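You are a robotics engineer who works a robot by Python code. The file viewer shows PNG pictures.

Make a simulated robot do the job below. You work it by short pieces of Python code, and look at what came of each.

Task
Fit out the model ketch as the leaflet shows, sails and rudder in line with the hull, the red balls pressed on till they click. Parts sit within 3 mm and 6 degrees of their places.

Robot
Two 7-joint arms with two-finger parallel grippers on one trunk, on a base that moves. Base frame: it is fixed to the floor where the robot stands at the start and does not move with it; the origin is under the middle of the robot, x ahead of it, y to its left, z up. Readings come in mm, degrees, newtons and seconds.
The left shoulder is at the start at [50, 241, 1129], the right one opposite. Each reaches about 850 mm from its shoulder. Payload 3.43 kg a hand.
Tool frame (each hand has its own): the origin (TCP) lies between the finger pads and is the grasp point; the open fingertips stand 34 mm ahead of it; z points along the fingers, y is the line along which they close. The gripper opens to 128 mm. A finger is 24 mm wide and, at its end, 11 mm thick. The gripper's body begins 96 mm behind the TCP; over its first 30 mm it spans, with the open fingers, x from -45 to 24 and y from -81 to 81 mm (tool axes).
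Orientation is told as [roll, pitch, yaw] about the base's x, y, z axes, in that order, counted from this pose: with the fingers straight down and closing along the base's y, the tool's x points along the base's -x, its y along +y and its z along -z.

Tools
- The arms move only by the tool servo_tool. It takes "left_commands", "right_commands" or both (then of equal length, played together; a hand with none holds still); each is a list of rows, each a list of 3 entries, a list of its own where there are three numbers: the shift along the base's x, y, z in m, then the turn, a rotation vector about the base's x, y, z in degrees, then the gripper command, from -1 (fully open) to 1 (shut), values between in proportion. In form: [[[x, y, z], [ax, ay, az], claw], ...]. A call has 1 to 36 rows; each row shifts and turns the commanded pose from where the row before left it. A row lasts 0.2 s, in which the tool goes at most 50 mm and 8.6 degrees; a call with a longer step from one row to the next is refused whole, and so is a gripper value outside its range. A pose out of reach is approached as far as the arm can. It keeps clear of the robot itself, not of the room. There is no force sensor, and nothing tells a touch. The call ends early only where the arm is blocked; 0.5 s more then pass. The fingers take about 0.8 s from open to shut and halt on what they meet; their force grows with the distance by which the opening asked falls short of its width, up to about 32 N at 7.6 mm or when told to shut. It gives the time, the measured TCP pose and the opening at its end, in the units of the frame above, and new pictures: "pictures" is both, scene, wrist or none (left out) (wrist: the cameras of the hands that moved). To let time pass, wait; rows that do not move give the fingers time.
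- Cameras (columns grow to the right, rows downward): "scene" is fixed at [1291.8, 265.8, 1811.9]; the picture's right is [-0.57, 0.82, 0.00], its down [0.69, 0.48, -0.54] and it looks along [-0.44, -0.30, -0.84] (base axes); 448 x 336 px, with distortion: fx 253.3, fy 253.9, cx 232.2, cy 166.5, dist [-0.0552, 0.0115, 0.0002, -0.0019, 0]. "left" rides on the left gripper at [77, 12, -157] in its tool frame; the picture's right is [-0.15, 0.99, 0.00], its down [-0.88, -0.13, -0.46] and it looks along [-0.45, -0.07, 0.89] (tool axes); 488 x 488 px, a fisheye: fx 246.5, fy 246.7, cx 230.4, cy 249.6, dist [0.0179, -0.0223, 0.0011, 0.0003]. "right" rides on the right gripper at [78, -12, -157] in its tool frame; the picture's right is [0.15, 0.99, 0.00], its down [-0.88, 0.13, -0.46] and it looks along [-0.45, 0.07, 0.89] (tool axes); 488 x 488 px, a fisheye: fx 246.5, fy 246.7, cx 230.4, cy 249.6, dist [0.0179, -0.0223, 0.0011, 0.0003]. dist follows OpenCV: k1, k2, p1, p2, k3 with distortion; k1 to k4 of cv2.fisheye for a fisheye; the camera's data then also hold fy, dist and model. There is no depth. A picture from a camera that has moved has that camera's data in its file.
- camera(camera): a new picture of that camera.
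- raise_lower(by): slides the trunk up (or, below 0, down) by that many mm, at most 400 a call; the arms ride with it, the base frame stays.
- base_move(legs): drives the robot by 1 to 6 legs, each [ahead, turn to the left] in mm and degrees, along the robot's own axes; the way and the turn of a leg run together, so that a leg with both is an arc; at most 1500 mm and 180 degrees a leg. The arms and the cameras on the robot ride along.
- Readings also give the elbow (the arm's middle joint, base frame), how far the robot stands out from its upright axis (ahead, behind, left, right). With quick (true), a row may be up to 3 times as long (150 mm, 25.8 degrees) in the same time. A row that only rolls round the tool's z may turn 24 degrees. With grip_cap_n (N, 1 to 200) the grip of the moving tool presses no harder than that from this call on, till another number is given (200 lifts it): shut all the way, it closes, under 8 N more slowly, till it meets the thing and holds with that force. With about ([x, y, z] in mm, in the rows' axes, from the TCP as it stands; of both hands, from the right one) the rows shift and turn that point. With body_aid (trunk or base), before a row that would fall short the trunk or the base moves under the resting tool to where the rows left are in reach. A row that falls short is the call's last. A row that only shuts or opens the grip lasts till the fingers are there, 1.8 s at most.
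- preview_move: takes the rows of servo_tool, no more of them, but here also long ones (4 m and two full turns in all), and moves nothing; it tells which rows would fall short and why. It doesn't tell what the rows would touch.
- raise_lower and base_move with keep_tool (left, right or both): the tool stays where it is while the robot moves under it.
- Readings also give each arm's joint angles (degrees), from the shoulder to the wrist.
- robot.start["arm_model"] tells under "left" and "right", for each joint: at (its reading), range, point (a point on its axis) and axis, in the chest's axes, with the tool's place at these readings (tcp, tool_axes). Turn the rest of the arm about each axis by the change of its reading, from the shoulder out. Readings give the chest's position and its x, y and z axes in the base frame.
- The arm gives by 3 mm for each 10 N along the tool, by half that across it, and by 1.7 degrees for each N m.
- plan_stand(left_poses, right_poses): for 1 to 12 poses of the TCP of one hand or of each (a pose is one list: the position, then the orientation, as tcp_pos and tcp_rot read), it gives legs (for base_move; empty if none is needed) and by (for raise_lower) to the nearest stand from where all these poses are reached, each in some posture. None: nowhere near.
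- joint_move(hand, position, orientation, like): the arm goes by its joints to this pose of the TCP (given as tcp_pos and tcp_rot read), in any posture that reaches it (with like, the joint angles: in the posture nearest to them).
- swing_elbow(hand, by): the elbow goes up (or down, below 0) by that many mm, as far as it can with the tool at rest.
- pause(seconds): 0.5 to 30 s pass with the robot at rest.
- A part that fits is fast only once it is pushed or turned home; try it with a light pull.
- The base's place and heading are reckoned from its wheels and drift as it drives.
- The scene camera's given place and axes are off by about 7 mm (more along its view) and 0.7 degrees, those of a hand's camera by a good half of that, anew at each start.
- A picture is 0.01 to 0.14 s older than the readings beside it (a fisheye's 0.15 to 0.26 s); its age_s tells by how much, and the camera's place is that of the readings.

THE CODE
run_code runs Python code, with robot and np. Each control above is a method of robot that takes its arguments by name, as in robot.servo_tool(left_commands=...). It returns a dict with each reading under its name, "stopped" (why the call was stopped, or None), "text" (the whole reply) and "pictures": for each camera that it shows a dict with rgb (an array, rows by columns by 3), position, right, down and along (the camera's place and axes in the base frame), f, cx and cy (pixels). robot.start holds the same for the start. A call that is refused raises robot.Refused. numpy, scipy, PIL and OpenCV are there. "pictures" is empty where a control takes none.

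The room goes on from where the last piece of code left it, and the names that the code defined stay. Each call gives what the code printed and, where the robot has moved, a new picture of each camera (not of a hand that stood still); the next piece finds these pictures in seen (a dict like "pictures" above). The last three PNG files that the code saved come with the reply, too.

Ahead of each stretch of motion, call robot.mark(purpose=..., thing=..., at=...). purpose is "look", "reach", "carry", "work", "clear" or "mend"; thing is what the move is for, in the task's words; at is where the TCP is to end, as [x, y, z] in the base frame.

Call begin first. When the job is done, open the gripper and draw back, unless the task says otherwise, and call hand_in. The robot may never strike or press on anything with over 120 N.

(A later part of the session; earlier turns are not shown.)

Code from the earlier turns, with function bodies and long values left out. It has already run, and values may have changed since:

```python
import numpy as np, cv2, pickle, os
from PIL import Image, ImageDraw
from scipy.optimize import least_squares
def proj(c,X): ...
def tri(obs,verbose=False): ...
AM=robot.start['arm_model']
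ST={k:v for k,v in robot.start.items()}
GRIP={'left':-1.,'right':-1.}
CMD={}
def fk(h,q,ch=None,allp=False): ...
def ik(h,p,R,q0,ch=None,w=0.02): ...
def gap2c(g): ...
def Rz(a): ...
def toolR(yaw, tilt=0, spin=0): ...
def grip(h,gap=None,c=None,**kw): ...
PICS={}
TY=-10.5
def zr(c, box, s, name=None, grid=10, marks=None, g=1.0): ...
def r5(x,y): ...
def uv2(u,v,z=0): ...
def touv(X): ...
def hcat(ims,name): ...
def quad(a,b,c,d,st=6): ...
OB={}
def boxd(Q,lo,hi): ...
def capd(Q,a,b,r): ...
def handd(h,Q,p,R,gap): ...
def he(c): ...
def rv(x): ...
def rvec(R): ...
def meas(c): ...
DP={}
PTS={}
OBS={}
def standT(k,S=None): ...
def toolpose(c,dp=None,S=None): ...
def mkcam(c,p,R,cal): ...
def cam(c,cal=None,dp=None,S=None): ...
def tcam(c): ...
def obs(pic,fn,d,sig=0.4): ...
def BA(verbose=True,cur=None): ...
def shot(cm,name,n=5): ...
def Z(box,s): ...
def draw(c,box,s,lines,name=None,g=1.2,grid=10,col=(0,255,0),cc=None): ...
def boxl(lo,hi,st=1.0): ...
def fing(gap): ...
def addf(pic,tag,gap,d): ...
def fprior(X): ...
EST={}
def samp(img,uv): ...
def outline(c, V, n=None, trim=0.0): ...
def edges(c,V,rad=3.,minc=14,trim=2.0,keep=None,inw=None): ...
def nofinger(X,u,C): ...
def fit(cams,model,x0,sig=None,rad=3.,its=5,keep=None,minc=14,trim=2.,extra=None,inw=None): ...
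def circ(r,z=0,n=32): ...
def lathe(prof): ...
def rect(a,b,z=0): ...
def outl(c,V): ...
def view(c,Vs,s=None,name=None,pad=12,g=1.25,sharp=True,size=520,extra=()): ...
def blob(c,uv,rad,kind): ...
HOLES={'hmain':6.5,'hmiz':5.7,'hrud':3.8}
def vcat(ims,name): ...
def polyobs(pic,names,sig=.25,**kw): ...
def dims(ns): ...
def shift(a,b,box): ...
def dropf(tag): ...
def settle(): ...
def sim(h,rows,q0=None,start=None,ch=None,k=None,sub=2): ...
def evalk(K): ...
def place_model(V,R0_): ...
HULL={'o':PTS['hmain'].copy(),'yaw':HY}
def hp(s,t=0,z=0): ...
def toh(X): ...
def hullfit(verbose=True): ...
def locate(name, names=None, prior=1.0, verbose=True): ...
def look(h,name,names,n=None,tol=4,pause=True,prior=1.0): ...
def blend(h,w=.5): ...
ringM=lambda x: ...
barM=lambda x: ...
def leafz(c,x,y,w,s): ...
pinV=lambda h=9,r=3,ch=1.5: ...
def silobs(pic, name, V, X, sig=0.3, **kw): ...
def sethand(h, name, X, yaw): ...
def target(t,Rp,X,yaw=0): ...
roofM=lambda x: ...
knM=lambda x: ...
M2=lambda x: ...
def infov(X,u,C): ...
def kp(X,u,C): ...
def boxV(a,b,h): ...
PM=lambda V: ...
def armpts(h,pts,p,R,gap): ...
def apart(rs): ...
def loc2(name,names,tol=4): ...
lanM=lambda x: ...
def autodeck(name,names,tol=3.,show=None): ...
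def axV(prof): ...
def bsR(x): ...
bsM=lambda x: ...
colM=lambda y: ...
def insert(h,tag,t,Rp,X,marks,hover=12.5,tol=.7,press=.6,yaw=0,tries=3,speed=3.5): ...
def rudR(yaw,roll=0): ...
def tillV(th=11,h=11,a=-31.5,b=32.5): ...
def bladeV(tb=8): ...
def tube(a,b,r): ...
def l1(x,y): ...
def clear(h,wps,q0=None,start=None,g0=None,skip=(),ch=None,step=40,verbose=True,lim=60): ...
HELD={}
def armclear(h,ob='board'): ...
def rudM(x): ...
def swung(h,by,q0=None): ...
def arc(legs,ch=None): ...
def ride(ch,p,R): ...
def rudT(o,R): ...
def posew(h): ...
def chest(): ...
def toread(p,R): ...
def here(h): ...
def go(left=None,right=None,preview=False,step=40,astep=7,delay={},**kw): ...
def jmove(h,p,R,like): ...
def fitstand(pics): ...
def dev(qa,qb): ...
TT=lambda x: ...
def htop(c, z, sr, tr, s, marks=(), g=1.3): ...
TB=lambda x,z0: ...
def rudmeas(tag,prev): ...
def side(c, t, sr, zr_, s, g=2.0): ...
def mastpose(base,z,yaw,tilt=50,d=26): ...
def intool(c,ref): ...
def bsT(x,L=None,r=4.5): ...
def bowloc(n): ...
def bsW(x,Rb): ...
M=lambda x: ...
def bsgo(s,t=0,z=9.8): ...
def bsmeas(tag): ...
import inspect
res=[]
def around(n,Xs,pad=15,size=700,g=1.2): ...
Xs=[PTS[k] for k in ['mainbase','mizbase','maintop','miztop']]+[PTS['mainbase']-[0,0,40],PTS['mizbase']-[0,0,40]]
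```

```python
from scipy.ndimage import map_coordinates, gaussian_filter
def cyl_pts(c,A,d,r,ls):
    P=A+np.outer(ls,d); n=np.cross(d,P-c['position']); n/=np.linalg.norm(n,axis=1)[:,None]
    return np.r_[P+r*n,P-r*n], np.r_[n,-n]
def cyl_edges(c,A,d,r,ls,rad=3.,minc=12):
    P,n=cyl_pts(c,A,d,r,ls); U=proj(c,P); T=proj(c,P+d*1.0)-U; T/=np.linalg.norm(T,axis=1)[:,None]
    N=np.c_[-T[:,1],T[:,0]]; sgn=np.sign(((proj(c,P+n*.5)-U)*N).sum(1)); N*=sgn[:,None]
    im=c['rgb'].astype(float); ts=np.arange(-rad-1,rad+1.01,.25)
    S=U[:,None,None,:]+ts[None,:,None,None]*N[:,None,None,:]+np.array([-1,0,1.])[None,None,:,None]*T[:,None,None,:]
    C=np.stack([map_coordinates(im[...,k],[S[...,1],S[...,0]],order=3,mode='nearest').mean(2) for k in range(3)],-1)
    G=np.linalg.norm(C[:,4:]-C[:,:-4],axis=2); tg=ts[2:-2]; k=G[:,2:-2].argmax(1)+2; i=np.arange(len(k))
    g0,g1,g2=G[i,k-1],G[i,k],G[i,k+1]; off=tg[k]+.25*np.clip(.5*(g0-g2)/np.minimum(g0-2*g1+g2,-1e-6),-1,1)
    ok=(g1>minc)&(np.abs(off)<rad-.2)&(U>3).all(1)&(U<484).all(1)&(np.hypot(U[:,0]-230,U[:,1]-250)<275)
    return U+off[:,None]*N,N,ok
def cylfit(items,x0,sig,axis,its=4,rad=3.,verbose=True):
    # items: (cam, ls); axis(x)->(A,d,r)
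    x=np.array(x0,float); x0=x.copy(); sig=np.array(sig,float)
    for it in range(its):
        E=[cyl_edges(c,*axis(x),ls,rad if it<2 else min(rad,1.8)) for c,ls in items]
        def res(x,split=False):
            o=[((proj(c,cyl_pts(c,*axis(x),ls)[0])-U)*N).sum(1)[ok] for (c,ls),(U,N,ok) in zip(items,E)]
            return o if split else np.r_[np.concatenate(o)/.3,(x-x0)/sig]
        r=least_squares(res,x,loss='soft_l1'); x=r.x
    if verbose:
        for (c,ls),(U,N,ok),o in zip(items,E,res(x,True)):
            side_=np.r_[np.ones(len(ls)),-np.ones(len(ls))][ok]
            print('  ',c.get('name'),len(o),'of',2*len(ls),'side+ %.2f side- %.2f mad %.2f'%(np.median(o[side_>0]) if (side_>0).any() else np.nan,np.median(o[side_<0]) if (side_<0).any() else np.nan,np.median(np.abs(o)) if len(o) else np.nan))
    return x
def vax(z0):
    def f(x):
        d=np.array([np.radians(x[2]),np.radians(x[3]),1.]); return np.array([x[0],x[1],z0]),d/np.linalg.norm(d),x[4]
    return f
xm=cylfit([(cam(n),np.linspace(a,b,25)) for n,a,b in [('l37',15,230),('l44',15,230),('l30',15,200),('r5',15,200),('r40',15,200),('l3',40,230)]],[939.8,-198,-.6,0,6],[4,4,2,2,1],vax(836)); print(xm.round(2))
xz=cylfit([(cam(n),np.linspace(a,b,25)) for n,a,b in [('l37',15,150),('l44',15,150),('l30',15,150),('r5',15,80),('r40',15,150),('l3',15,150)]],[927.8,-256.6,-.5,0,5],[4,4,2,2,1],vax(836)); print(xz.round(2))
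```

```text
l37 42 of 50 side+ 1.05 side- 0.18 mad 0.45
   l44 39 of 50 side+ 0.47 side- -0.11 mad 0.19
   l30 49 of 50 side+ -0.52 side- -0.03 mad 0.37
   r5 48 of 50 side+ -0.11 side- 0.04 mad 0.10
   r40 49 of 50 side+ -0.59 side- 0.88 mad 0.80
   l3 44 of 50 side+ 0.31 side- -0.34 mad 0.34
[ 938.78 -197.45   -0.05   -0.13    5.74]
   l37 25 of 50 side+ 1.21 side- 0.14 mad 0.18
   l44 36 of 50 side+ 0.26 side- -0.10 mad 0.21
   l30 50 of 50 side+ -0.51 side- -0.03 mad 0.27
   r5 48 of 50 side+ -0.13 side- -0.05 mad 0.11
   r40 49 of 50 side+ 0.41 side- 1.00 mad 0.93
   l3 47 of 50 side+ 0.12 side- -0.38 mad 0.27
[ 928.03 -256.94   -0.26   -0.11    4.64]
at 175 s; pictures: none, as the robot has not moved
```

```python
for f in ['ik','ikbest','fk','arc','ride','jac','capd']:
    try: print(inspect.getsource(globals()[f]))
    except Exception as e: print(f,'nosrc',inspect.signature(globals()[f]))
for h in('left','right'): print(h,AM[h]['range'], touv(fk(h,ST[h+'_joint angles'],allp=True)[2][1]).round())
for k,v in OB.items(): print(k,len(v),touv(v.min(0)).round(),v.min(0).round(),v.max(0).round())
print(touv(hp(0,0,0)),touv(hp(-180,0,0)),touv(hp(160,0,0)),touv(hp(-288,0,0)))
```

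```text
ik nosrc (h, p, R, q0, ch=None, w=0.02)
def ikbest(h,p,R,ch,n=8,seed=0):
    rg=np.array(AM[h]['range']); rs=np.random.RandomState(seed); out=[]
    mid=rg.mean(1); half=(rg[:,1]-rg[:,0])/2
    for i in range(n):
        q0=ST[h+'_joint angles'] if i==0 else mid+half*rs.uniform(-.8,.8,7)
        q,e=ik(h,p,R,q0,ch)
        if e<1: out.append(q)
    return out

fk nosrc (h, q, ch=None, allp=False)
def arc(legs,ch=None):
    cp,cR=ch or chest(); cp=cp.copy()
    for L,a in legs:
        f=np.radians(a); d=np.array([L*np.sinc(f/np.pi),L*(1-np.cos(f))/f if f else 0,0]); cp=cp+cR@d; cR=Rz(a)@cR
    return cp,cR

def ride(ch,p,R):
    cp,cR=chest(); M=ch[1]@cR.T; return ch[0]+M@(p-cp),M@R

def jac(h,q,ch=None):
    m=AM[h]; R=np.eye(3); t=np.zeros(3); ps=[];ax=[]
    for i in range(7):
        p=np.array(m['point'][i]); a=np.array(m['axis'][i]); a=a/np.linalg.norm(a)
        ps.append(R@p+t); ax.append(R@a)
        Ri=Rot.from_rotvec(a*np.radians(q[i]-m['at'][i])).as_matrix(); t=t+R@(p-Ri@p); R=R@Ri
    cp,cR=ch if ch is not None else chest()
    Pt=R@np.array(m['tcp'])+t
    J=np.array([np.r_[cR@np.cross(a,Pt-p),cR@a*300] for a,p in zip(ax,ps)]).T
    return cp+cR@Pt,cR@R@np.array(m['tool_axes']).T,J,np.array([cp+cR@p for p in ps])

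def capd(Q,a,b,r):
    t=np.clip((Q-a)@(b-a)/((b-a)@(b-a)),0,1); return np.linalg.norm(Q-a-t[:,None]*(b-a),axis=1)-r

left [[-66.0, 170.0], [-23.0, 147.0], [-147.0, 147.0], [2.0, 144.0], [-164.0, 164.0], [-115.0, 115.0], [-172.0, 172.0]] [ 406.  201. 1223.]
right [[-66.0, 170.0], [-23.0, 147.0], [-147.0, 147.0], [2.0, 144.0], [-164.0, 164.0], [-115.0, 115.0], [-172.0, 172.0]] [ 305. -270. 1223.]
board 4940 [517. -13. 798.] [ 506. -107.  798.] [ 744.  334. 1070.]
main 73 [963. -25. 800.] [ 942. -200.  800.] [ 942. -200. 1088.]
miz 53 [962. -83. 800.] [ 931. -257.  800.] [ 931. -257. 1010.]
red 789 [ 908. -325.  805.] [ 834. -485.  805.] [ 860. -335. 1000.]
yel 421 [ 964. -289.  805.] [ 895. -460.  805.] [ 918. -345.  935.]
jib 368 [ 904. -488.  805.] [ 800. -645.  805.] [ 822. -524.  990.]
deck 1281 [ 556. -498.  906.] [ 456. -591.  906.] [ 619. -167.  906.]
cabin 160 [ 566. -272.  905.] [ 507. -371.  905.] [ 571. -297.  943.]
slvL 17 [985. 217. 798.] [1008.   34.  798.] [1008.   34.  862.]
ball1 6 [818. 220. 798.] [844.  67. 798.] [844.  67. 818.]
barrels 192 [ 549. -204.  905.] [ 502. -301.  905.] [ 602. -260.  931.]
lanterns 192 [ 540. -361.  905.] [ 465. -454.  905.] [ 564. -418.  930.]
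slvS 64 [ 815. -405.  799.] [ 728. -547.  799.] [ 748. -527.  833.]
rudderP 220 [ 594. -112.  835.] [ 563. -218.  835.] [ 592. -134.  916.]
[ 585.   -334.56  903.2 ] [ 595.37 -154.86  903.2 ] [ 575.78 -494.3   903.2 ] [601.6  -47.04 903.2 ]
at 175 s; pictures: none, as the robot has not moved
```

```python
def TR(yaw,tilt=0): return toolR(TY+yaw,tilt)
MAINB=np.array([938.8,-197.5]); MIZB=np.array([928.0,-256.9])
OB['main']=np.array([[*MAINB,z] for z in range(800,1090,4)],float); OB['miz']=np.array([[*MIZB,z] for z in range(800,1010,4)],float)
def back(P,d): return (P[0]-P[1][:,2]*d,P[1])
def up(P,d): return (P[0]+[0,0,d],P[1])
HELD['right']=None
pl,Rl=here('left'); print(touv(pl))
for yaw,tilt,zg in[(0,50,910),(10,50,910),(0,45,915),(10,50,930)]:
    G=mastpose(MAINB,zg,yaw,tilt); pre=up(back(G,60),10)
    mid=(uv2(830,-190,1070),TR(-50,50))
    print(yaw,tilt,zg)
    o=clear('left',[(*mid,gap2c(45)),(*pre,gap2c(40)),(*G,None)],skip=())
    P=mastpose(hp(0,0,0),903+zg-835,-135,tilt)
    o2=clear('left',[(*up(G,130),1),(*mastpose(uv2(790,-200,0),zg+160,-65,tilt),None),(*up(P,60),None),(*P,None)],q0=o[-1][0],start=G,skip=('main',))
```

```text
[ 669.12 -348.55 1038.48]
0 50 910
left 19 rows; end q [  80.   26. -104.   95.   27.  -74.  100.] elbow [ 707.  257. 1171.] maxerr 0.0 margins [74. 25. 43. 32. 60. 32. 71.] 
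    {'board': (25, 'cam', 13), 'main': (19, 'fing', 18), 'miz': (26, 'fing', 18), 'red': (57, 'fing', 11)}
left 26 rows; end q [ 76.  -3. -86.  73. 117. -59. -60.] elbow [ 692.  105. 1151.] maxerr 0.0 margins [73. 20. 44. 29. 45. 33. 74.] 
    {'board': (23, 'elbow', 25), 'miz': (14, 'fing', 0), 'deck': (57, 'fing', 25), 'lanterns': (46, 'fing', 25)}
10 50 910
left 21 rows; end q [  80.   19. -104.   89.   30.  -82.  105.] elbow [ 711.  223. 1169.] maxerr 0.0 margins [74. 25. 43. 34. 60. 24. 65.] 
    {'board': (37, 'cam', 13), 'main': (19, 'fing', 20), 'miz': (21, 'fing', 20), 'red': (52, 'fing', 12)}
left 27 rows; end q [ 76.  -3. -86.  73. 117. -59. -60.] elbow [ 692.  105. 1151.] maxerr 0.0 margins [73. 20. 45. 29. 45. 25. 68.] 
    {'board': (22, 'elbow', 26), 'miz': (9, 'fing', 0), 'deck': (57, 'fing', 26), 'lanterns': (46, 'fing', 26)}
0 45 915
left 19 rows; end q [  83.   26. -103.   93.   36.  -73.   95.] elbow [ 709.  257. 1185.] maxerr 0.0 margins [74. 25. 44. 34. 60. 34. 75.] 
    {'board': (29, 'cam', 13), 'main': (19, 'fing', 18), 'miz': (25, 'fing', 18), 'red': (57, 'fing', 11)}
left 26 rows; end q [ 78.  -5. -85.  73. 112. -62. -54.] elbow [ 691.   95. 1161.] maxerr 0.0 margins [73. 18. 45. 33. 50. 34. 78.] 
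    {'board': (31, 'elbow', 25), 'miz': (14, 'fing', 0), 'lanterns': (49, 'fing', 25)}
10 50 930
left 21 rows; end q [  83.   20. -103.   91.   32.  -83.  105.] elbow [ 712.  226. 1181.] maxerr 0.0 margins [74. 25. 44. 34. 60. 23. 66.] 
    {'board': (37, 'cam', 13), 'main': (19, 'fing', 20), 'miz': (21, 'fing', 20), 'red': (56, 'fing', 12)}
left 27 rows; end q [ 77.  -3. -84.  74. 116. -61. -57.] elbow [ 693.  105. 1156.] maxerr 0.0 margins [73. 20. 45. 29. 46. 24. 69.] 
    {'board': (28, 'elbow', 26), 'miz': (9, 'fing', 0)}
at 175 s; pictures: none, as the robot has not moved
```

```python
OBs=dict(OB)
OB['bowsprit']=np.array([hp(s,0,10) for s in range(90,250,5)])
G=mastpose(MAINB,930,0,42); pre=up(back(G,60),10); mid=(uv2(830,-190,1075),TR(-50,45))
o=clear('left',[(*mid,gap2c(45)),(*pre,gap2c(40)),(*G,None)])
P=mastpose(hp(0,0,0),903+95,-130,42)
o2=clear('left',[(*up(G,130),1),(*mastpose(uv2(790,-200,0),930+170,-65,42),None),(*up(P,60),None),(*P,None)],q0=o[-1][0],start=G,skip=('main',))
OB['main']=np.array([hp(0,0,z) for z in range(0,256,4)])
G2=mastpose(MIZB,930,-5,42)
o3=clear('left',[(*up(back(P,50),20),gap2c(40)),(uv2(800,-190,1075),TR(-65,42),None),(*up(back(G2,60),10),None),(*G2,None)],q0=o2[-1][0],start=P)
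P2=mastpose(hp(-180,0,0),903+95,-150,42)
o4=clear('left',[(*up(G2,130),1),(*mastpose(uv2(780,-180,0),930+160,-75,42),None),(*up(P2,60),None),(*P2,None)],q0=o3[-1][0],start=G2,skip=('miz',))
OB['miz']=np.array([hp(-180,0,z) for z in range(0,176,4)])
pr,Rr=here('right'); S0=(pr+[0,0,35],Rr)
for mids in ([(uv2(700,-500,1000),TR(-20,20))],):
    GS=mastpose(PTS['slvS'],823,50,40)
    o5=clear('right',[(*S0,gap2c(28))]+[(*m,gap2c(50)) for m in mids]+[(*up(back(GS,60),10),None),(*GS,None)],skip=('slvS',))
    for hd in(125,140,155):
        PS=mastpose(hp(-180,0,0),903+26,hd,40)
        o6=clear('right',[(*up(GS,120),1),(*mastpose(uv2(740,-300,0),1100,100,40),None),(*up(PS,185),None),(*PS,None)],q0=o5[-1][0],start=GS,skip=('slvS',))
OB['main']=OBs['main']; OB['miz']=OBs['miz']
```

```text
left 19 rows; end q [  91.   25. -109.   93.   45.  -70.   95.] elbow [ 712.  252. 1220.] maxerr 0.0 margins [68. 25. 38. 37. 60. 38. 75.] 
    {'board': (40, 'cam', 14), 'main': (19, 'fing', 18), 'miz': (24, 'fing', 18)}
left 25 rows; end q [ 82.  -4. -87.  78. 109. -59. -44.] elbow [ 696.   99. 1184.] maxerr 0.0 margins [65. 19. 39. 36. 52. 38. 78.] 
    {'board': (55, 'elbow', 24), 'miz': (13, 'fing', 0)}
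left 23 rows; end q [  88.   18. -105.   85.   45.  -69.   90.] elbow [ 716.  212. 1206.] maxerr 0.0 margins [71. 21. 42. 38. 51. 39. 80.] 
    {'board': (51, 'cam', 16), 'main': (26, 'fing', 1), 'miz': (18, 'fing', 21), 'red': (54, 'fing', 16)}
left 27 rows; end q [ 80.  21. -83.  97. 119. -76. -66.] elbow [ 711.  229. 1172.] maxerr 0.0 margins [69. 41. 43. 36. 41. 36. 83.] 
    {'board': (38, 'body', 26), 'cabin': (53, 'fing', 26), 'barrels': (59, 'fing', 26)}
right 25 rows; end q [ 109.   57. -126.  112. -105.   36. -167.] elbow [ 424. -553. 1271.] maxerr 137.4 margins [61. 61. 21. 29. 55. 29.  5.] 
    {'main': (26, 'body', 22), 'deck': (23, 'fing', 0), 'bowsprit': (15, 'fing', 0)}
right 21 rows; end q [ 123.   23.  -93.  144.  -88.   61. -169.] elbow [ 525. -421. 1382.] maxerr 154.4 margins [44. 46. 13.  0. 54. 54.  0.] 
    {'main': (-9, 'cam', 9), 'miz': (53, 'fing', 13)}
right 22 rows; end q [ 124.   14.  -92.  143.  -88.   60. -169.] elbow [ 542. -376. 1393.] maxerr 161.9 margins [43. 37. 13.  1. 54. 55.  0.] 
    {'main': (-8, 'cam', 9), 'miz': (49, 'fing', 13)}
right 24 rows; end q [ 123.    6.  -89.  144.  -88.   60. -169.] elbow [ 557. -334. 1393.] maxerr 190.8 margins [43. 29. 13.  0. 54. 55.  0.] 
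    {'main': (-9, 'cam', 9), 'miz': (53, 'fing', 13)}
at 175 s; pictures: none, as the robot has not moved
```

```python
ch3=arc([[0,15]])
poses={'slv50':(mastpose(PTS['slvS'],823,50,40),None),'slv20':(mastpose(PTS['slvS'],823,20,40),None),
 'put140':(mastpose(hp(-180,0,0),929,140,40),None),'put140hi':(mastpose(hp(-180,0,0),1115,140,40),None),
 'yelpick':((uv2(962,-240,930),TR(90,0)),ch3),'redpick':((uv2(908,-270,975),TR(90,0)),ch3),'jibpick':((uv2(902,-390,975),TR(90,0)),ch3),
 'yelput':((hp(-225,0,150),TR(87,0)),ch3),'yelputhi':((hp(-225,0,300),TR(87,0)),ch3),'redput':((hp(-45,0,220),TR(87,0)),ch3),'redputhi':((hp(-45,0,430),TR(87,0)),ch3),'jibput':((hp(50,0,170),TR(87,0)),ch3)}
for k,(P_,ch) in poses.items():
    o=[]
    for q0 in([100,50,-110,110,-90,70,120],[100,50,-110,110,90,-70,-60]):
        q,e=ik('right',*P_,np.array(q0,float),ch); o.append((q.round().astype(int).tolist(),round(e),touv(fk('right',q,ch,allp=True)[2][3]).round().astype(int).tolist()))
    print(k,o)
```

```text
slv50 [([68, 53, -93, 70, -56, 42, 113], 0, [440, -539, 1146]), ([68, 53, -93, 70, 124, -42, -67], 0, [440, -539, 1146])]
slv20 [([100, 46, -146, 89, -68, 1, 171], 14, [478, -527, 1244]), ([67, 59, -95, 93, 67, -26, 12], 0, [412, -553, 1151])]
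put140 [([82, 35, -97, 98, -57, 81, 85], 0, [527, -483, 1185]), ([82, 35, -97, 98, 123, -81, -95], 0, [527, -483, 1185])]
put140hi [([100, 35, -86, 98, -41, 95, 97], 0, [526, -484, 1269]), ([100, 35, -86, 98, 139, -95, -83], 0, [526, -484, 1269])]
yelpick [([88, 16, -103, 33, -79, 81, 109], 0, [674, -316, 1209]), ([88, 16, -103, 33, 101, -81, -71], 0, [674, -316, 1209])]
redpick [([97, 34, -107, 64, -79, 82, 121], 0, [643, -406, 1251]), ([97, 34, -107, 64, 101, -82, -59], 0, [643, -406, 1251])]
jibpick [([97, 45, -107, 60, -79, 82, 106], 0, [611, -455, 1247]), ([97, 45, -107, 60, 101, -82, -74], 0, [611, -455, 1247])]
yelput [([150, 18, -132, 132, -47, 49, 171], 0, [535, -338, 1475]), ([120, 33, -104, 132, 111, -76, 9], 0, [612, -403, 1356])]
yelputhi [([149, 32, -108, 118, -39, 84, 171], 0, [523, -401, 1454]), ([139, 34, -97, 118, 135, -90, -2], 0, [557, -407, 1424])]
redput [([127, 75, -96, 137, -61, 103, 161], 0, [463, -552, 1282]), ([127, 75, -96, 137, 119, -103, -19], 0, [463, -552, 1282])]
redputhi [([169, 52, -119, 104, -37, 114, 148], 14, [429, -494, 1421]), ([169, 52, -119, 104, 143, -114, -32], 14, [429, -494, 1421])]
jibput [([113, 97, -91, 137, -75, 107, 138], 0, [367, -573, 1215]), ([113, 97, -91, 137, 105, -107, -42], 0, [367, -573, 1215])]
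at 175 s; pictures: none, as the robot has not moved
```

```python
def jclear(h,qa,qb,n=30,gap=40,skip=(),lim=90):
    res={}; pa=fk(h,qa)[0]; pb=fk(h,qb)[0]; dev=0; low=1e9
    for i,s in enumerate(np.linspace(0,1,n)):
        p,R,pts=fk(h,qa+(qb-qa)*s,allp=True); dev=max(dev,capd(p[None],pa,pb,0)[0]); low=min(low,p[2])
        for nm,Q in OB.items():
            if nm in skip: continue
            d=handd(h,Q,p,R,gap); d['upper']=capd(Q,pts[1],pts[3],48); d['fore']=capd(Q,pts[3],pts[5],42)
            for part,v in d.items():
                if v.min()<res.get(nm,(1e9,))[0]: res[nm]=(round(v.min()),part,i)
    print('dev',round(dev),'low',round(low),touv(pa).round(),touv(pb).round(),{k:v for k,v in res.items() if v[0]<lim})
OBSR=(uv2(740,-420,990),TR(85,40))
qb,e=ik('right',*OBSR,np.array([90,55,-105,80,115,-62,-75.])); print(qb.round(),e,touv(fk('right',qb,allp=True)[2][3]).round())
for qa in([105,72,-108,100,-92,25,-70],[103,72,-108,100,-92,45,-70],[108,85,-108,114,-92,85,-70]):
    qa=np.array(qa,float); jclear('right',qa,qb)
c=mkcam(PICS['r48'],*OBSR,None) if False else None
qa=np.array([103,72,-108,100,-92,40,-70.]); FA=fk('right',qa)
o=clear('right',[(*S0,gap2c(28)),(*FA,gap2c(45))],lim=90)
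jclear('right',o[-1][0],qb)
G=mastpose(MAINB,930,0,42); pre=up(back(G,60),10); mid=(uv2(830,-190,1075),TR(-50,45))
GRIPsave=GRIP['right']
print(go(left=[(*mid,gap2c(45)),(*pre,gap2c(40))],right=[(*S0,gap2c(28),15),(*FA,gap2c(45))],preview=True))
```

```text
[ 88.  58. -98.  71. 133. -80. -91.] 0.005801409062774493 [ 430. -554. 1215.]
dev 178 low 958 [ 849. -474. 1109.] [ 740. -420.  990.] {'deck': (86, 'fing', 29)}
dev 195 low 958 [ 794. -493. 1028.] [ 740. -420.  990.] {'deck': (86, 'fing', 29)}
dev 272 low 967 [ 599. -521.  994.] [ 740. -420.  990.] {'deck': (50, 'fing', 1), 'lanterns': (82, 'fing', 3), 'bowsprit': (43, 'fing', 0)}
right 9 rows; end q [ 100.   72. -105.  100.  -93.   41.  -70.] elbow [ 353. -577. 1238.] maxerr 0.0 margins [ 65.  61.  37.  30.  71.  31. 102.] 
    {'deck': (22, 'fing', 0), 'bowsprit': (13, 'fing', 0)}
dev 182 low 957 [ 808. -489. 1041.] [ 740. -420.  990.] {'deck': (86, 'fing', 29)}
hands apart (97, 0, 'cam', 0)
17 rows: every row is in reach
True
at 175 s; pictures: scene
```

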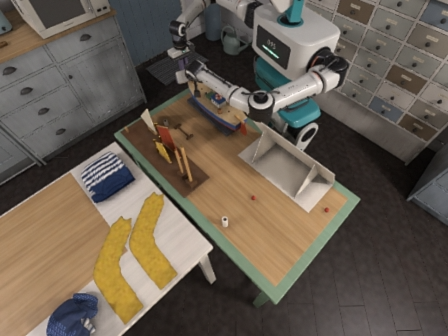

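```python
robot.mark(purpose='clear',thing='bowsprit',at=S0[0].round().tolist())
grip('right',gap=28)
robot.mark(purpose='reach',thing='main mast',at=G[0].round().tolist())
go(left=[(*mid,gap2c(45)),(*pre,gap2c(40))],right=[(*up(S0,10),gap2c(28),15),(*FA,gap2c(45))])
jclear('right',np.array(ST['right_joint angles']),qb); armclear('left')
```

```text
right gap 27.4 [467.7, -609.0, 937.9] None
left 17 rows at [ 881.9 -188.9 1003.4] err [-0.3 -1.8 -0.5] [-0.3  0.2  0.1] gap 40.7 q [  99.   27. -108.  104.   51.  -76.   99.] el [ 711.  265. 1261.]
right 17 rows at [ 706.4 -624.7 1042.4] err [0.2 2.2 0.8] [-0.4  0.1 -0. ] gap 44.9 q [ 102.   72. -106.  100.  -93.   41.  -69.] el [ 353. -574. 1244.]
dev 182 low 956 [ 810. -486. 1041.] [ 742. -420.  989.] {'deck': (87, 'fing', 29)}
left board {'fing': 171, 'body': 104, 'cam': 48, 'wrist': 94, 'fore': 101, 'upper': 133}
at 180 s; pictures: scene, right, left
```

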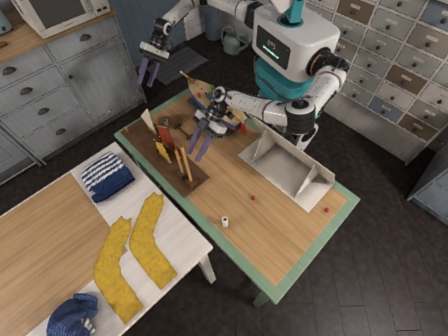

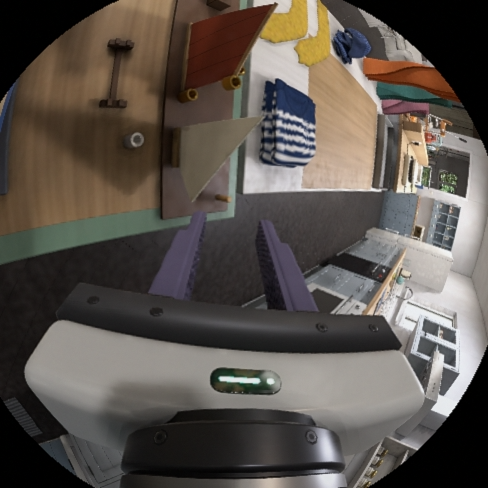

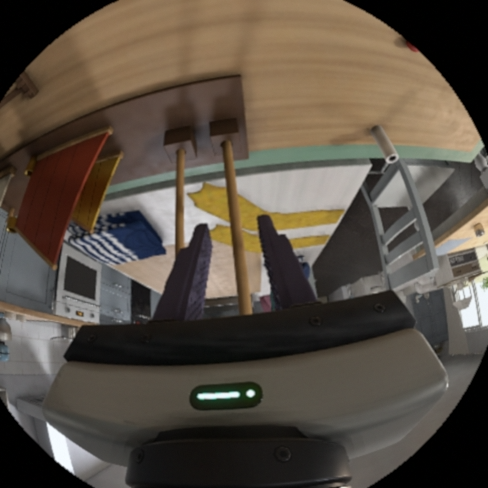

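```python
settle(); shot('left','l49',10); shot('right','r49',6)
robot.mark(purpose='reach',thing='short sleeve',at=OBSR[0].round().tolist())
jmove('right',*OBSR,qb)
settle(); shot('right','r50',8)
c=cam('l49')
x=cylfit([(c,np.linspace(10,150,30))],xm,[3,3,.3,.3,.5],vax(836)); print(x.round(2))
x=cylfit([(c,np.linspace(10,100,30))],xz,[3,3,.3,.3,.5],vax(836)); print(x.round(2))
hcat([zr(PICS['l49'],(150,105,280,330),4,g=1.4)],'a.png')
```

```text
right jmove err [-1.2 -0.6  0.1] [-0.2  0.1 -0.1] q [ 83.  58. -89.  71. 128. -81. -89.] None
   l49 57 of 60 side+ -0.10 side- -0.04 mad 0.24
[ 938.8  -198.44    0.07   -0.19    5.4 ]
   l49 57 of 60 side+ 0.01 side- 0.01 mad 0.20
[ 927.57 -257.88   -0.03    0.38    4.62]
at 187 s; pictures: scene, right, a.png
```

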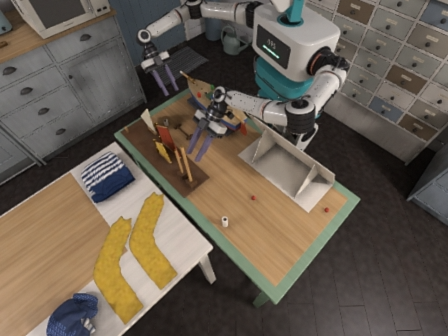

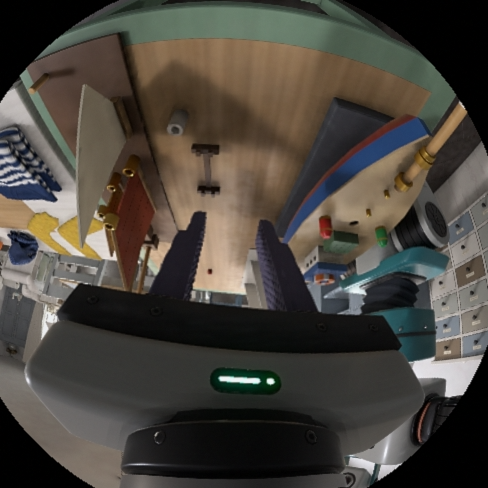

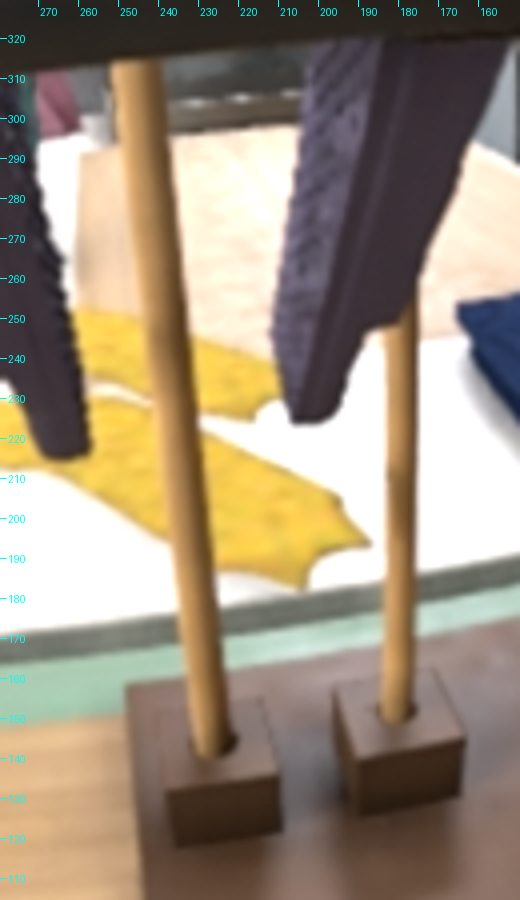

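```python
MB=np.array([938.8,-198.6]); G=mastpose(MB,930,0,42,20)
robot.mark(purpose='reach',thing='main mast',at=G[0].round().tolist())
p,R=toolpose(PICS['l49']); EST['left']=(p,R); blend('left',.5)
go(left=[(*G,gap2c(26),18)])
settle(); shot('left','l50',10); c=cam('l50')
x=cylfit([(c,np.linspace(8,75,25))],[*MB,0,0,5.5],[3,3,.3,.3,.5],vax(836)); print(x.round(2))
print('mast in tool',(np.array([x[0],x[1],930])-c['p'])@c['Rt'])
```

```text
left 6 rows at [ 924.1 -196.7  945. ] err [-1.6 -0.5  0.1] [ 0.2 -0.1 -0. ] gap 25.7 q [  91.   24. -110.   91.   45.  -68.   96.] el [ 717.  248. 1224.]
   l50 49 of 50 side+ -0.05 side- 0.03 mad 0.16
[ 938.67 -197.6     0.01   -0.12    5.88]
mast in tool [-0.6   1.88 20.54]
at 189 s; pictures: scene, left
```

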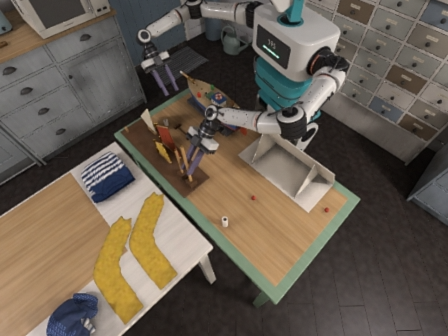

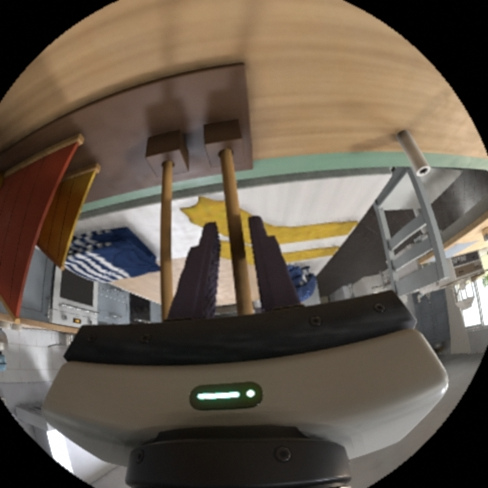

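```python
pc,Rc=CMD['left']; G=(pc+Rc[:,1]*1.6,Rc); EST['left']=CMD['left']
go(left=[(*G,gap2c(18),18)])
grip('left',c=1); HELD['left']=11
settle(); shot('left','l51',10); c=cam('l51')
x=cylfit([(c,np.linspace(8,70,25))],[*MB,0,0,5.5],[3,3,1,1,.5],vax(836)); print(x.round(2))
print('mast in tool',(np.array([x[0],x[1],836])+94*vax(836)(x)[1]-c['p'])@c['Rt'])
hcat([zr(PICS['l50'],(190,110,280,330),4,g=1.4),zr(PICS['l51'],(190,110,280,330),4,g=1.4)],'a.png')
```

```text
left 1 rows at [ 924.7 -196.   945.1] err [-1.3 -1.4  0.2] [ 0.1 -0.2  0. ] gap 18.0 q [  91.   24. -110.   91.   45.  -68.   96.] el [ 719.  248. 1222.]
left gap 9.9 [925.2, -198.7, 945.2] None
   l51 47 of 50 side+ -0.04 side- -0.02 mad 0.23
[ 938.56 -198.13    0.62   -0.53    5.88]
mast in tool [-0.78 -0.18 21.22]
at 191 s; pictures: scene, left, a.png
```

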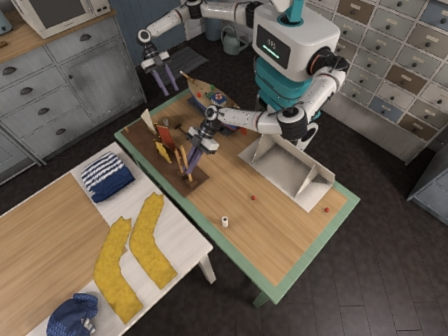

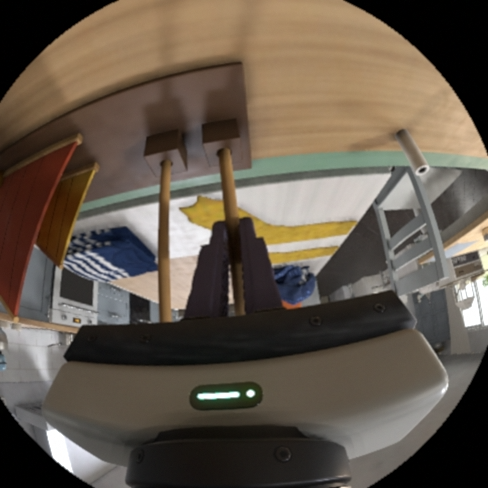

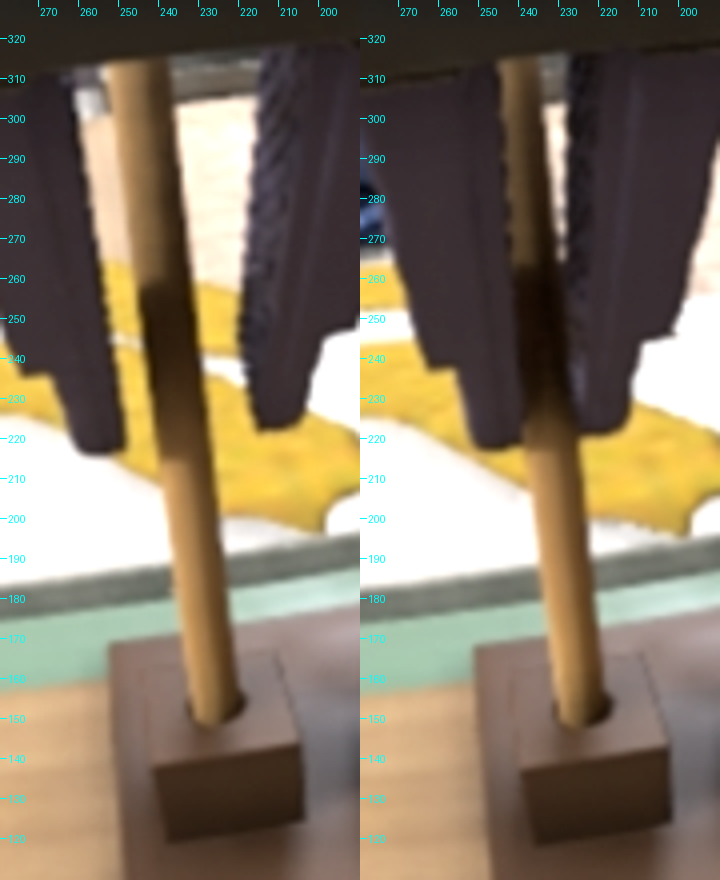

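```python
c=cam('l51'); A,d,r=vax(836)(np.array([938.56,-198.13,0.15,-0.45,5.8]))
mf_t=(A-31*d-c['p'])@c['Rt']; md_t=d@c['Rt']; print(mf_t,md_t)
def upright(d_t,R):
    d=R@d_t; ax=np.cross(d,[0,0,1.]); return rv(np.degrees(ax/np.linalg.norm(ax)*np.arcsin(np.linalg.norm(ax))))@R
def putpose(t,d_t,X,yaw,tilt=42):
    R=upright(d_t,TR(yaw,tilt)); return np.array(X)-R@t,R
H=putpose(mf_t,md_t,hp(0,0,22),-130)
Gc=here('left')
wps=[(*up(Gc,42),None,12),(uv2(900,-45,1065),TR(-15,42),None,30),(uv2(790,-185,1105),TR(-68,42),None),(*up(H,35),None),(*H,None,20)]
del OB['main']
o=clear('left',wps,lim=80)
Fp=np.array([x[2]+x[3]@mf_t for x in o])
for nm,Q in OB.items():
    m=min(capd(Q,f,f+[0,0,280],6).min() for f in Fp)
    if m<60: print(nm,round(m))
print(go(left=wps,preview=True))
pr,Rr,ptsr=fk('right',ST['right_joint angles'],allp=True)
print('to right hand',min(min(v.min() for v in handd('right',Q,pr,Rr,45).values())-r for x in o for Q,r in armpts('left',x[1],x[2],x[3],11)), min(min(v.min() for v in handd('right',f+np.outer(np.arange(0,280,10),[0,0,1]),pr,Rr,45).values()) for f in Fp))
```

```text
[ 84.1    0.34 112.97] [-0.67 -0.   -0.74]
left 26 rows; end q [ 88.  -4. -85.  78. 114. -61. -42.] elbow [ 699.   95. 1217.] maxerr 0.0 margins [65. 19. 37. 35. 48. 44. 77.] 
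    {'board': (71, 'cam', 5), 'miz': (30, 'fing', 5)}
miz 45
deck 15
cabin 47
lanterns 29
26 rows: every row is in reach
True
to right hand 97.62748763923389 108.43604666426806
at 191 s; pictures: scene
```

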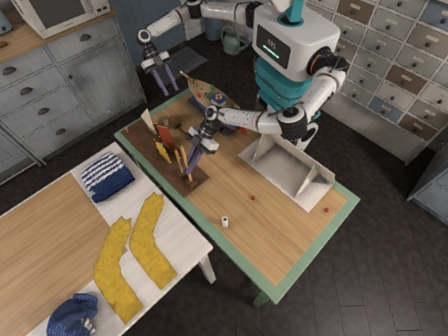

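```python
wps[0]=(*up(Gc,55),None,13)
robot.mark(purpose='carry',thing='main mast',at=(H[0]-[0,0,52]).round().tolist())
go(left=wps)
settle(); shot('left','l52',12); shot('right','r52',10)
Xs=[hp(0,0,0),hp(0,0,60),hp(30,0,0),hp(-30,0,0)]
hcat([around('l52',Xs,size=800),around('r52',Xs,size=800)],'a.png')
```

```text
left 27 rows at [ 523.4 -428.  1063.2] err [-1.8 -1.2 -2.1] [-0.  -0.  -0.1] gap 9.9 q [ 88.  -4. -85.  78. 114. -61. -42.] el [ 702.   96. 1215.]
at 197 s; pictures: scene, left, a.png
```

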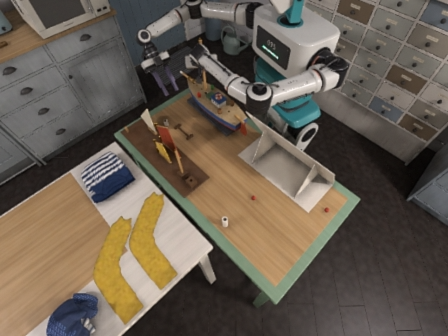

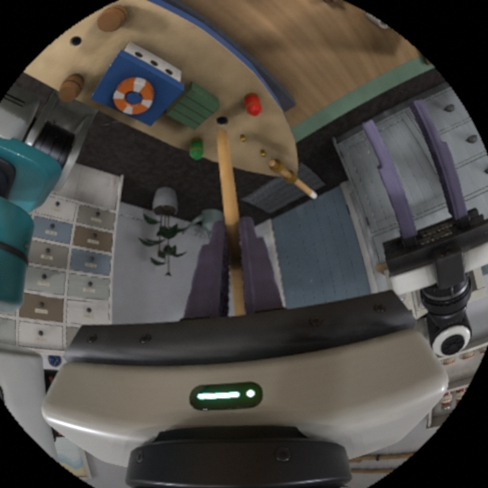

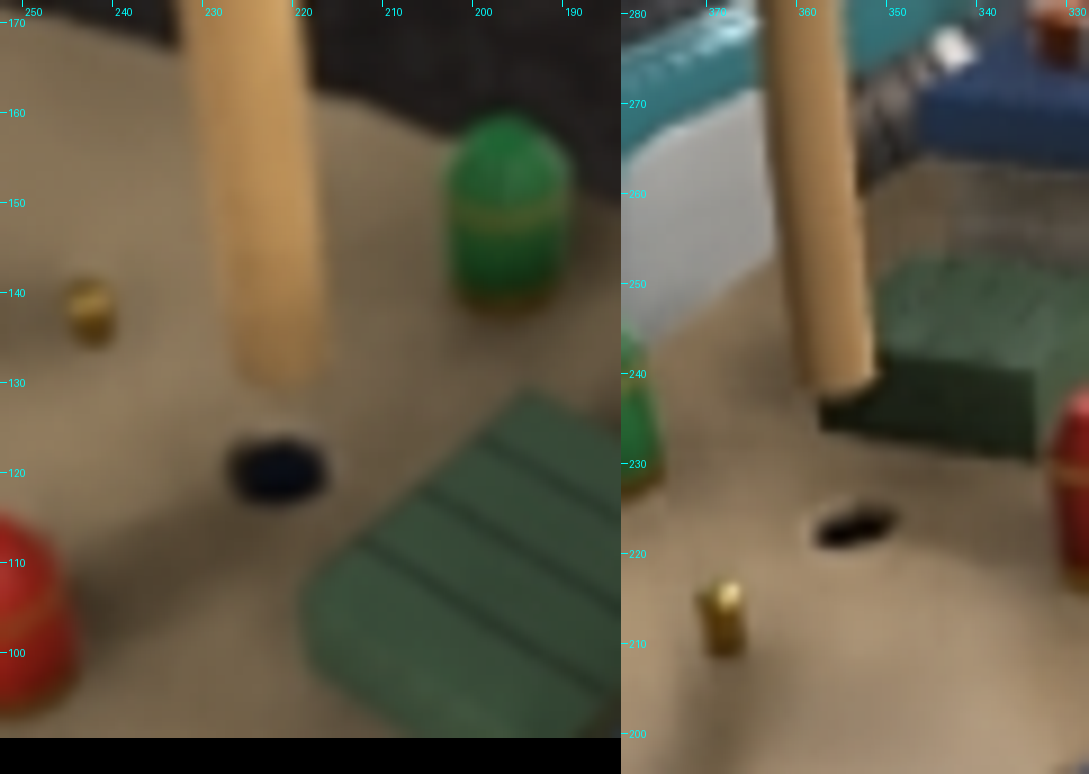

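```python
print(HOLES,[k for k in PTS if not k.startswith('T:')])
print(autodeck('l52',['hmain','hmiz','jibA','jibF'],tol=5), autodeck('r52',['hmain','jibA','jibF'],tol=5))
def holecen(n,k,r=6.3,u0=None):
    c=cam(n); X=PTS[k]; u=proj(c,X) if u0 is None else np.array(u0,float); im=c['rgb'].astype(float).mean(2)
    J=np.c_[proj(c,X+[1,0,0])-proj(c,X),proj(c,X+[0,1,0])-proj(c,X)]
    for it in range(4):
        yy,xx=np.mgrid[int(u[1])-14:int(u[1])+15,int(u[0])-14:int(u[0])+15]; D=np.stack([xx-u[0],yy-u[1]],-1)
        rim=np.array([J@[r*np.cos(a),r*np.sin(a)] for a in np.linspace(0,6.283,60)]); dist=np.linalg.norm(D[:,:,None]-rim,axis=-1).min(-1)
        ins=np.linalg.norm(D@np.linalg.inv(J).T,axis=-1)<r; sd=np.where(ins,-dist,dist); V=im[yy,xx]
        ring=(sd>1.8)&(sd<3.3); Am=np.c_[np.ones(ring.sum()),D[ring]]; co=np.linalg.lstsq(Am,V[ring],rcond=None)[0]; bg=co[0]+D@co[1:]
        lo=np.percentile(V[ins],25); w=np.clip((bg-V)/(bg-lo),0,1)*(sd<1.8); u=u+(D*w[...,None]).sum((0,1))/w.sum()
    return u,np.sqrt(w.sum()/abs(np.linalg.det(J))/np.pi)
for n in('l52','r52'): u,r=holecen(n,'hmain'); print(n,u.round(2),r.round(2),OBS.get((n,'hmain')),proj(cam(n),PTS['hmain']).round(2))
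print(toh(PTS['hmain']),toh(PTS['hmiz']))
```

```text
{'hmain': 6.5, 'hmiz': 5.7, 'hrud': 3.8} ['ball1', 'bar1top', 'bar2mid', 'bar2top', 'barP', 'barS', 'bowend', 'cabA', 'cabF', 'cabpin1', 'cabpin2', 'green', 'hat1', 'hat2', 'hat3', 'hat4', 'hatA', 'hatF', 'hmain', 'hmiz', 'hrud', 'jibA', 'jibF', 'jibtop', 'knob', 'lanP', 'lanS', 'mainbase', 'mizbase', 'miztop', 'plateC', 'rackC', 'red', 'redpeak', 'redring', 'ringC', 'roof1', 'roof2', 'roof3', 'roof4', 'slvL', 'slvS', 'sternP', 'sternS', 'tabFL', 'tabFR', 'cab1', 'cab2', 'cab3', 'cab4', 'rudA', 'rudB', 'woodFL', 'standC', 'bar1', 'stP', 'stS', 'bS', 'bP', 'ringTop', 'rgA', 'rgF', 'maintop']
{'jibA': [1.2, 0.2], 'jibF': [1.0, 0.2], 'hmain': [1.5, 0.3, np.float64(5.9)], 'hmiz': [1.3, 0.3, np.float64(5.1)]} {'jibA': [0.5, -0.9], 'jibF': [0.7, -0.7], 'hmain': [0.6, -0.6, np.float64(5.6)]}
l52 [221.87 119.79] 6.06 (array([221.73, 120.07]), 0.25) [220.21 119.79]
r52 [353.   222.87] 6.04 (array([353.65, 222.55]), 0.25) [353.05 223.11]
[-0.02  0.3   0.04] [-180.14    0.14   -0.53]
at 197 s; pictures: none, as the robot has not moved
```

```python
def footz(c,A,d,r,z0,rng=5):
    # height of the foot along the axis from the near rim's edge
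    out=[]
    v=c['position']-A; v-=d*(v@d); v/=np.linalg.norm(v); w=np.cross(d,v); ls=np.arange(z0-rng,z0+rng,.1); im=c['rgb'].astype(float); prof=0
    for a in np.radians(np.arange(-35,36,10)):
        U=proj(c,A+np.outer(ls,d)+r*(np.cos(a)*v+np.sin(a)*w)); prof=prof+np.stack([map_coordinates(im[...,k],[U[:,1],U[:,0]],order=3) for k in range(3)],-1)/8
    g=np.linalg.norm(prof[12:]-prof[:-12],axis=1); k=g.argmax(); return round(ls[k+6],2),round(g[k])
def mastmeas(ln,rn,hole,r0,zf,zl=(8,85),zr_=(8,85),marksL=('hmain','hmiz','jibA','jibF'),marksR=('hmain','jibA','jibF'),show=True,tfoot=None):
    for n,m in((ln,marksL),(rn,marksR)):
        for tol in(5,1.5):
            o=autodeck(n,list(m),tol=tol); locate(n,prior=1.5,verbose=False)
        print(n,o)
    cl,cr=cam(ln),cam(rn); X=PTS[hole]; F=cl['p']+cl['Rt']@tfoot
    x=cylfit([(cl,np.linspace(*zl,30)),(cr,np.linspace(*zr_,30))],[F[0],F[1],0,0,r0],[4,4,1.5,1.5,.5],vax(F[2]))
    A,d,r=vax(F[2])(x); zs=[footz(c,A,d,r,0) for c in(cl,cr)]
    print('foot',(toh(A)-toh(X)).round(2),'lean(s,t)',(Rz(-HULL['yaw'])@np.r_[x[2:4],0]).round(2)[:2],'r',r.round(2),'dz',zs)
    if show:
        ims=[]
        for c in(cl,cr):
            L=[A+circ(r)+d*zs[0][0],X+circ(r0+.6)]; U=proj(c,np.r_[L[0],L[1]]); lo=np.floor(U.min(0)-8).astype(int); hi=np.ceil(U.max(0)+8).astype(int)
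            s=int(760/max(hi-lo)); im=cv2.resize(c['rgb'][lo[1]:hi[1],lo[0]:hi[0]],None,fx=s,fy=s,interpolation=cv2.INTER_CUBIC); im=(255*(im/255.)**.8).astype(np.uint8)
            for Q in L+[cyl_pts(c,A,d,r,np.arange(0,20,1.))[0]]:
                for u in proj(c,Q): cv2.circle(im,tuple(np.round((u-lo+.5)*s).astype(int)),1,(0,255,0),-1)
            ims.append(Image.fromarray(im[::-1,::-1].copy()))
        hcat(ims,'a.png')
    return cl,cr,A,d,r,zs
import cv2
from PIL import Image
cl,cr,A,d,r,zs=mastmeas('l52','r52','hmain',5.8,22,tfoot=mf_t)
print((A-cl['p'])@cl['Rt'],mf_t,d@cl['Rt'],md_t)
```

```text
l52 {'jibA': [0.0, -0.1], 'jibF': [-0.1, -0.0], 'hmain': [0.3, -0.0, np.float64(5.9)], 'hmiz': [-0.0, 0.1, np.float64(5.1)]}
r52 {'jibA': [-0.0, -0.2], 'jibF': [0.0, 0.1], 'hmain': [0.1, 0.1, np.float64(5.6)]}
   l52 45 of 60 side+ -0.17 side- -0.06 mad 0.20
   r52 59 of 60 side+ 0.11 side- 0.11 mad 0.13
foot [-2.17 -0.34 20.49] lean(s,t) [ 0.39 -0.34] r 6.15 dz [(np.float64(-4.4), 25), (np.float64(3.5), 47)]
[ 85.3    0.2  111.88] [ 84.1    0.34 112.97] [-0.68 -0.   -0.73] [-0.67 -0.   -0.74]
at 197 s; pictures: a.png
```

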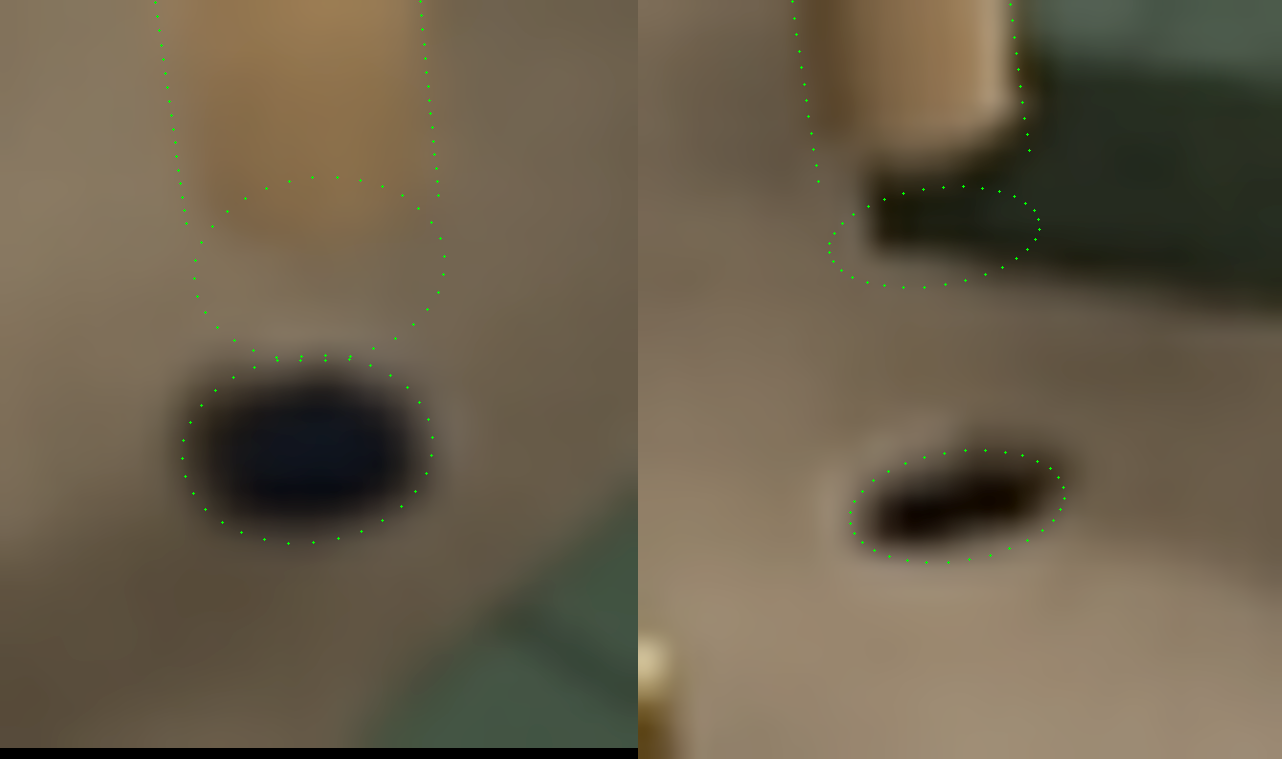

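```python
Xh=tri([(cl,OBS[('l52','hmain')][0]),(cr,OBS[('r52','hmain')][0])]); print(Xh, toh(Xh) if np.ndim(Xh)==1 and len(Xh)==3 else None)
mf_t=(A+3.3*d-cl['p'])@cl['Rt']; md_t=d@cl['Rt']
Xh=(np.array(Xh)+PTS['hmain'])/2
EST['left']=(cl['p'],cl['Rt']); print('vs cmd',(cl['p']-CMD['left'][0]).round(2)); blend('left',.6)
H=putpose(mf_t,md_t,Xh+[0,0,4],-130)
go(left=[(*H,None,7)])
settle(); shot('left','l53',12); shot('right','r53',10); DP['r53']=DP['r52'].copy(); print('right shift',shift(PICS['r52'],PICS['r53'],(362,170,420,245)))
cl,cr,A,d,r,zs=mastmeas('l53','r53','hmain',5.9,4,marksL=('hmiz','jibA','jibF'),marksR=('hmain','jibA','jibF'),tfoot=mf_t)
print('to hole',(toh(A)-toh(Xh)).round(2),'own',(toh(cl['p']+cl['Rt']@mf_t)-toh(Xh)).round(2),'vs cmd',(cl['p']-CMD['left'][0]).round(2))
```

```text
[ 514.64 -435.82  903.37] [0.14 0.46 0.17]
vs cmd [-0.93  1.01 -1.45]
left 4 rows at [ 523.6 -430.1 1043.5] err [-1.7 -2.8 -0.5] [-0.   0.2 -0.3] gap 9.9 q [ 86.  -4. -86.  78. 113. -60. -43.] el [ 701.   97. 1201.]
right shift [-0.05 -0.05]
l53 {'jibA': [0.1, -0.1], 'jibF': [0.0, -0.0], 'hmiz': [0.1, 0.1, np.float64(5.0)]}
r53 {'jibA': [-0.1, -0.2], 'jibF': [-0.0, -0.1], 'hmain': [0.3, 0.3, np.float64(6.3)]}
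   l53 36 of 60 side+ -0.26 side- -0.01 mad 0.12
   r53 60 of 60 side+ 0.07 side- 0.10 mad 0.11
foot [0.44 0.67 4.27] lean(s,t) [-0.59  0.47] r 6.1 dz [(np.float64(-3.5), 27), (np.float64(-3.2), 77)]
to hole [0.36 0.59 4.21] own [0.08 0.67 4.21] vs cmd [ 0.61 -0.48  0.22]
at 199 s; pictures: scene, left, a.png
```

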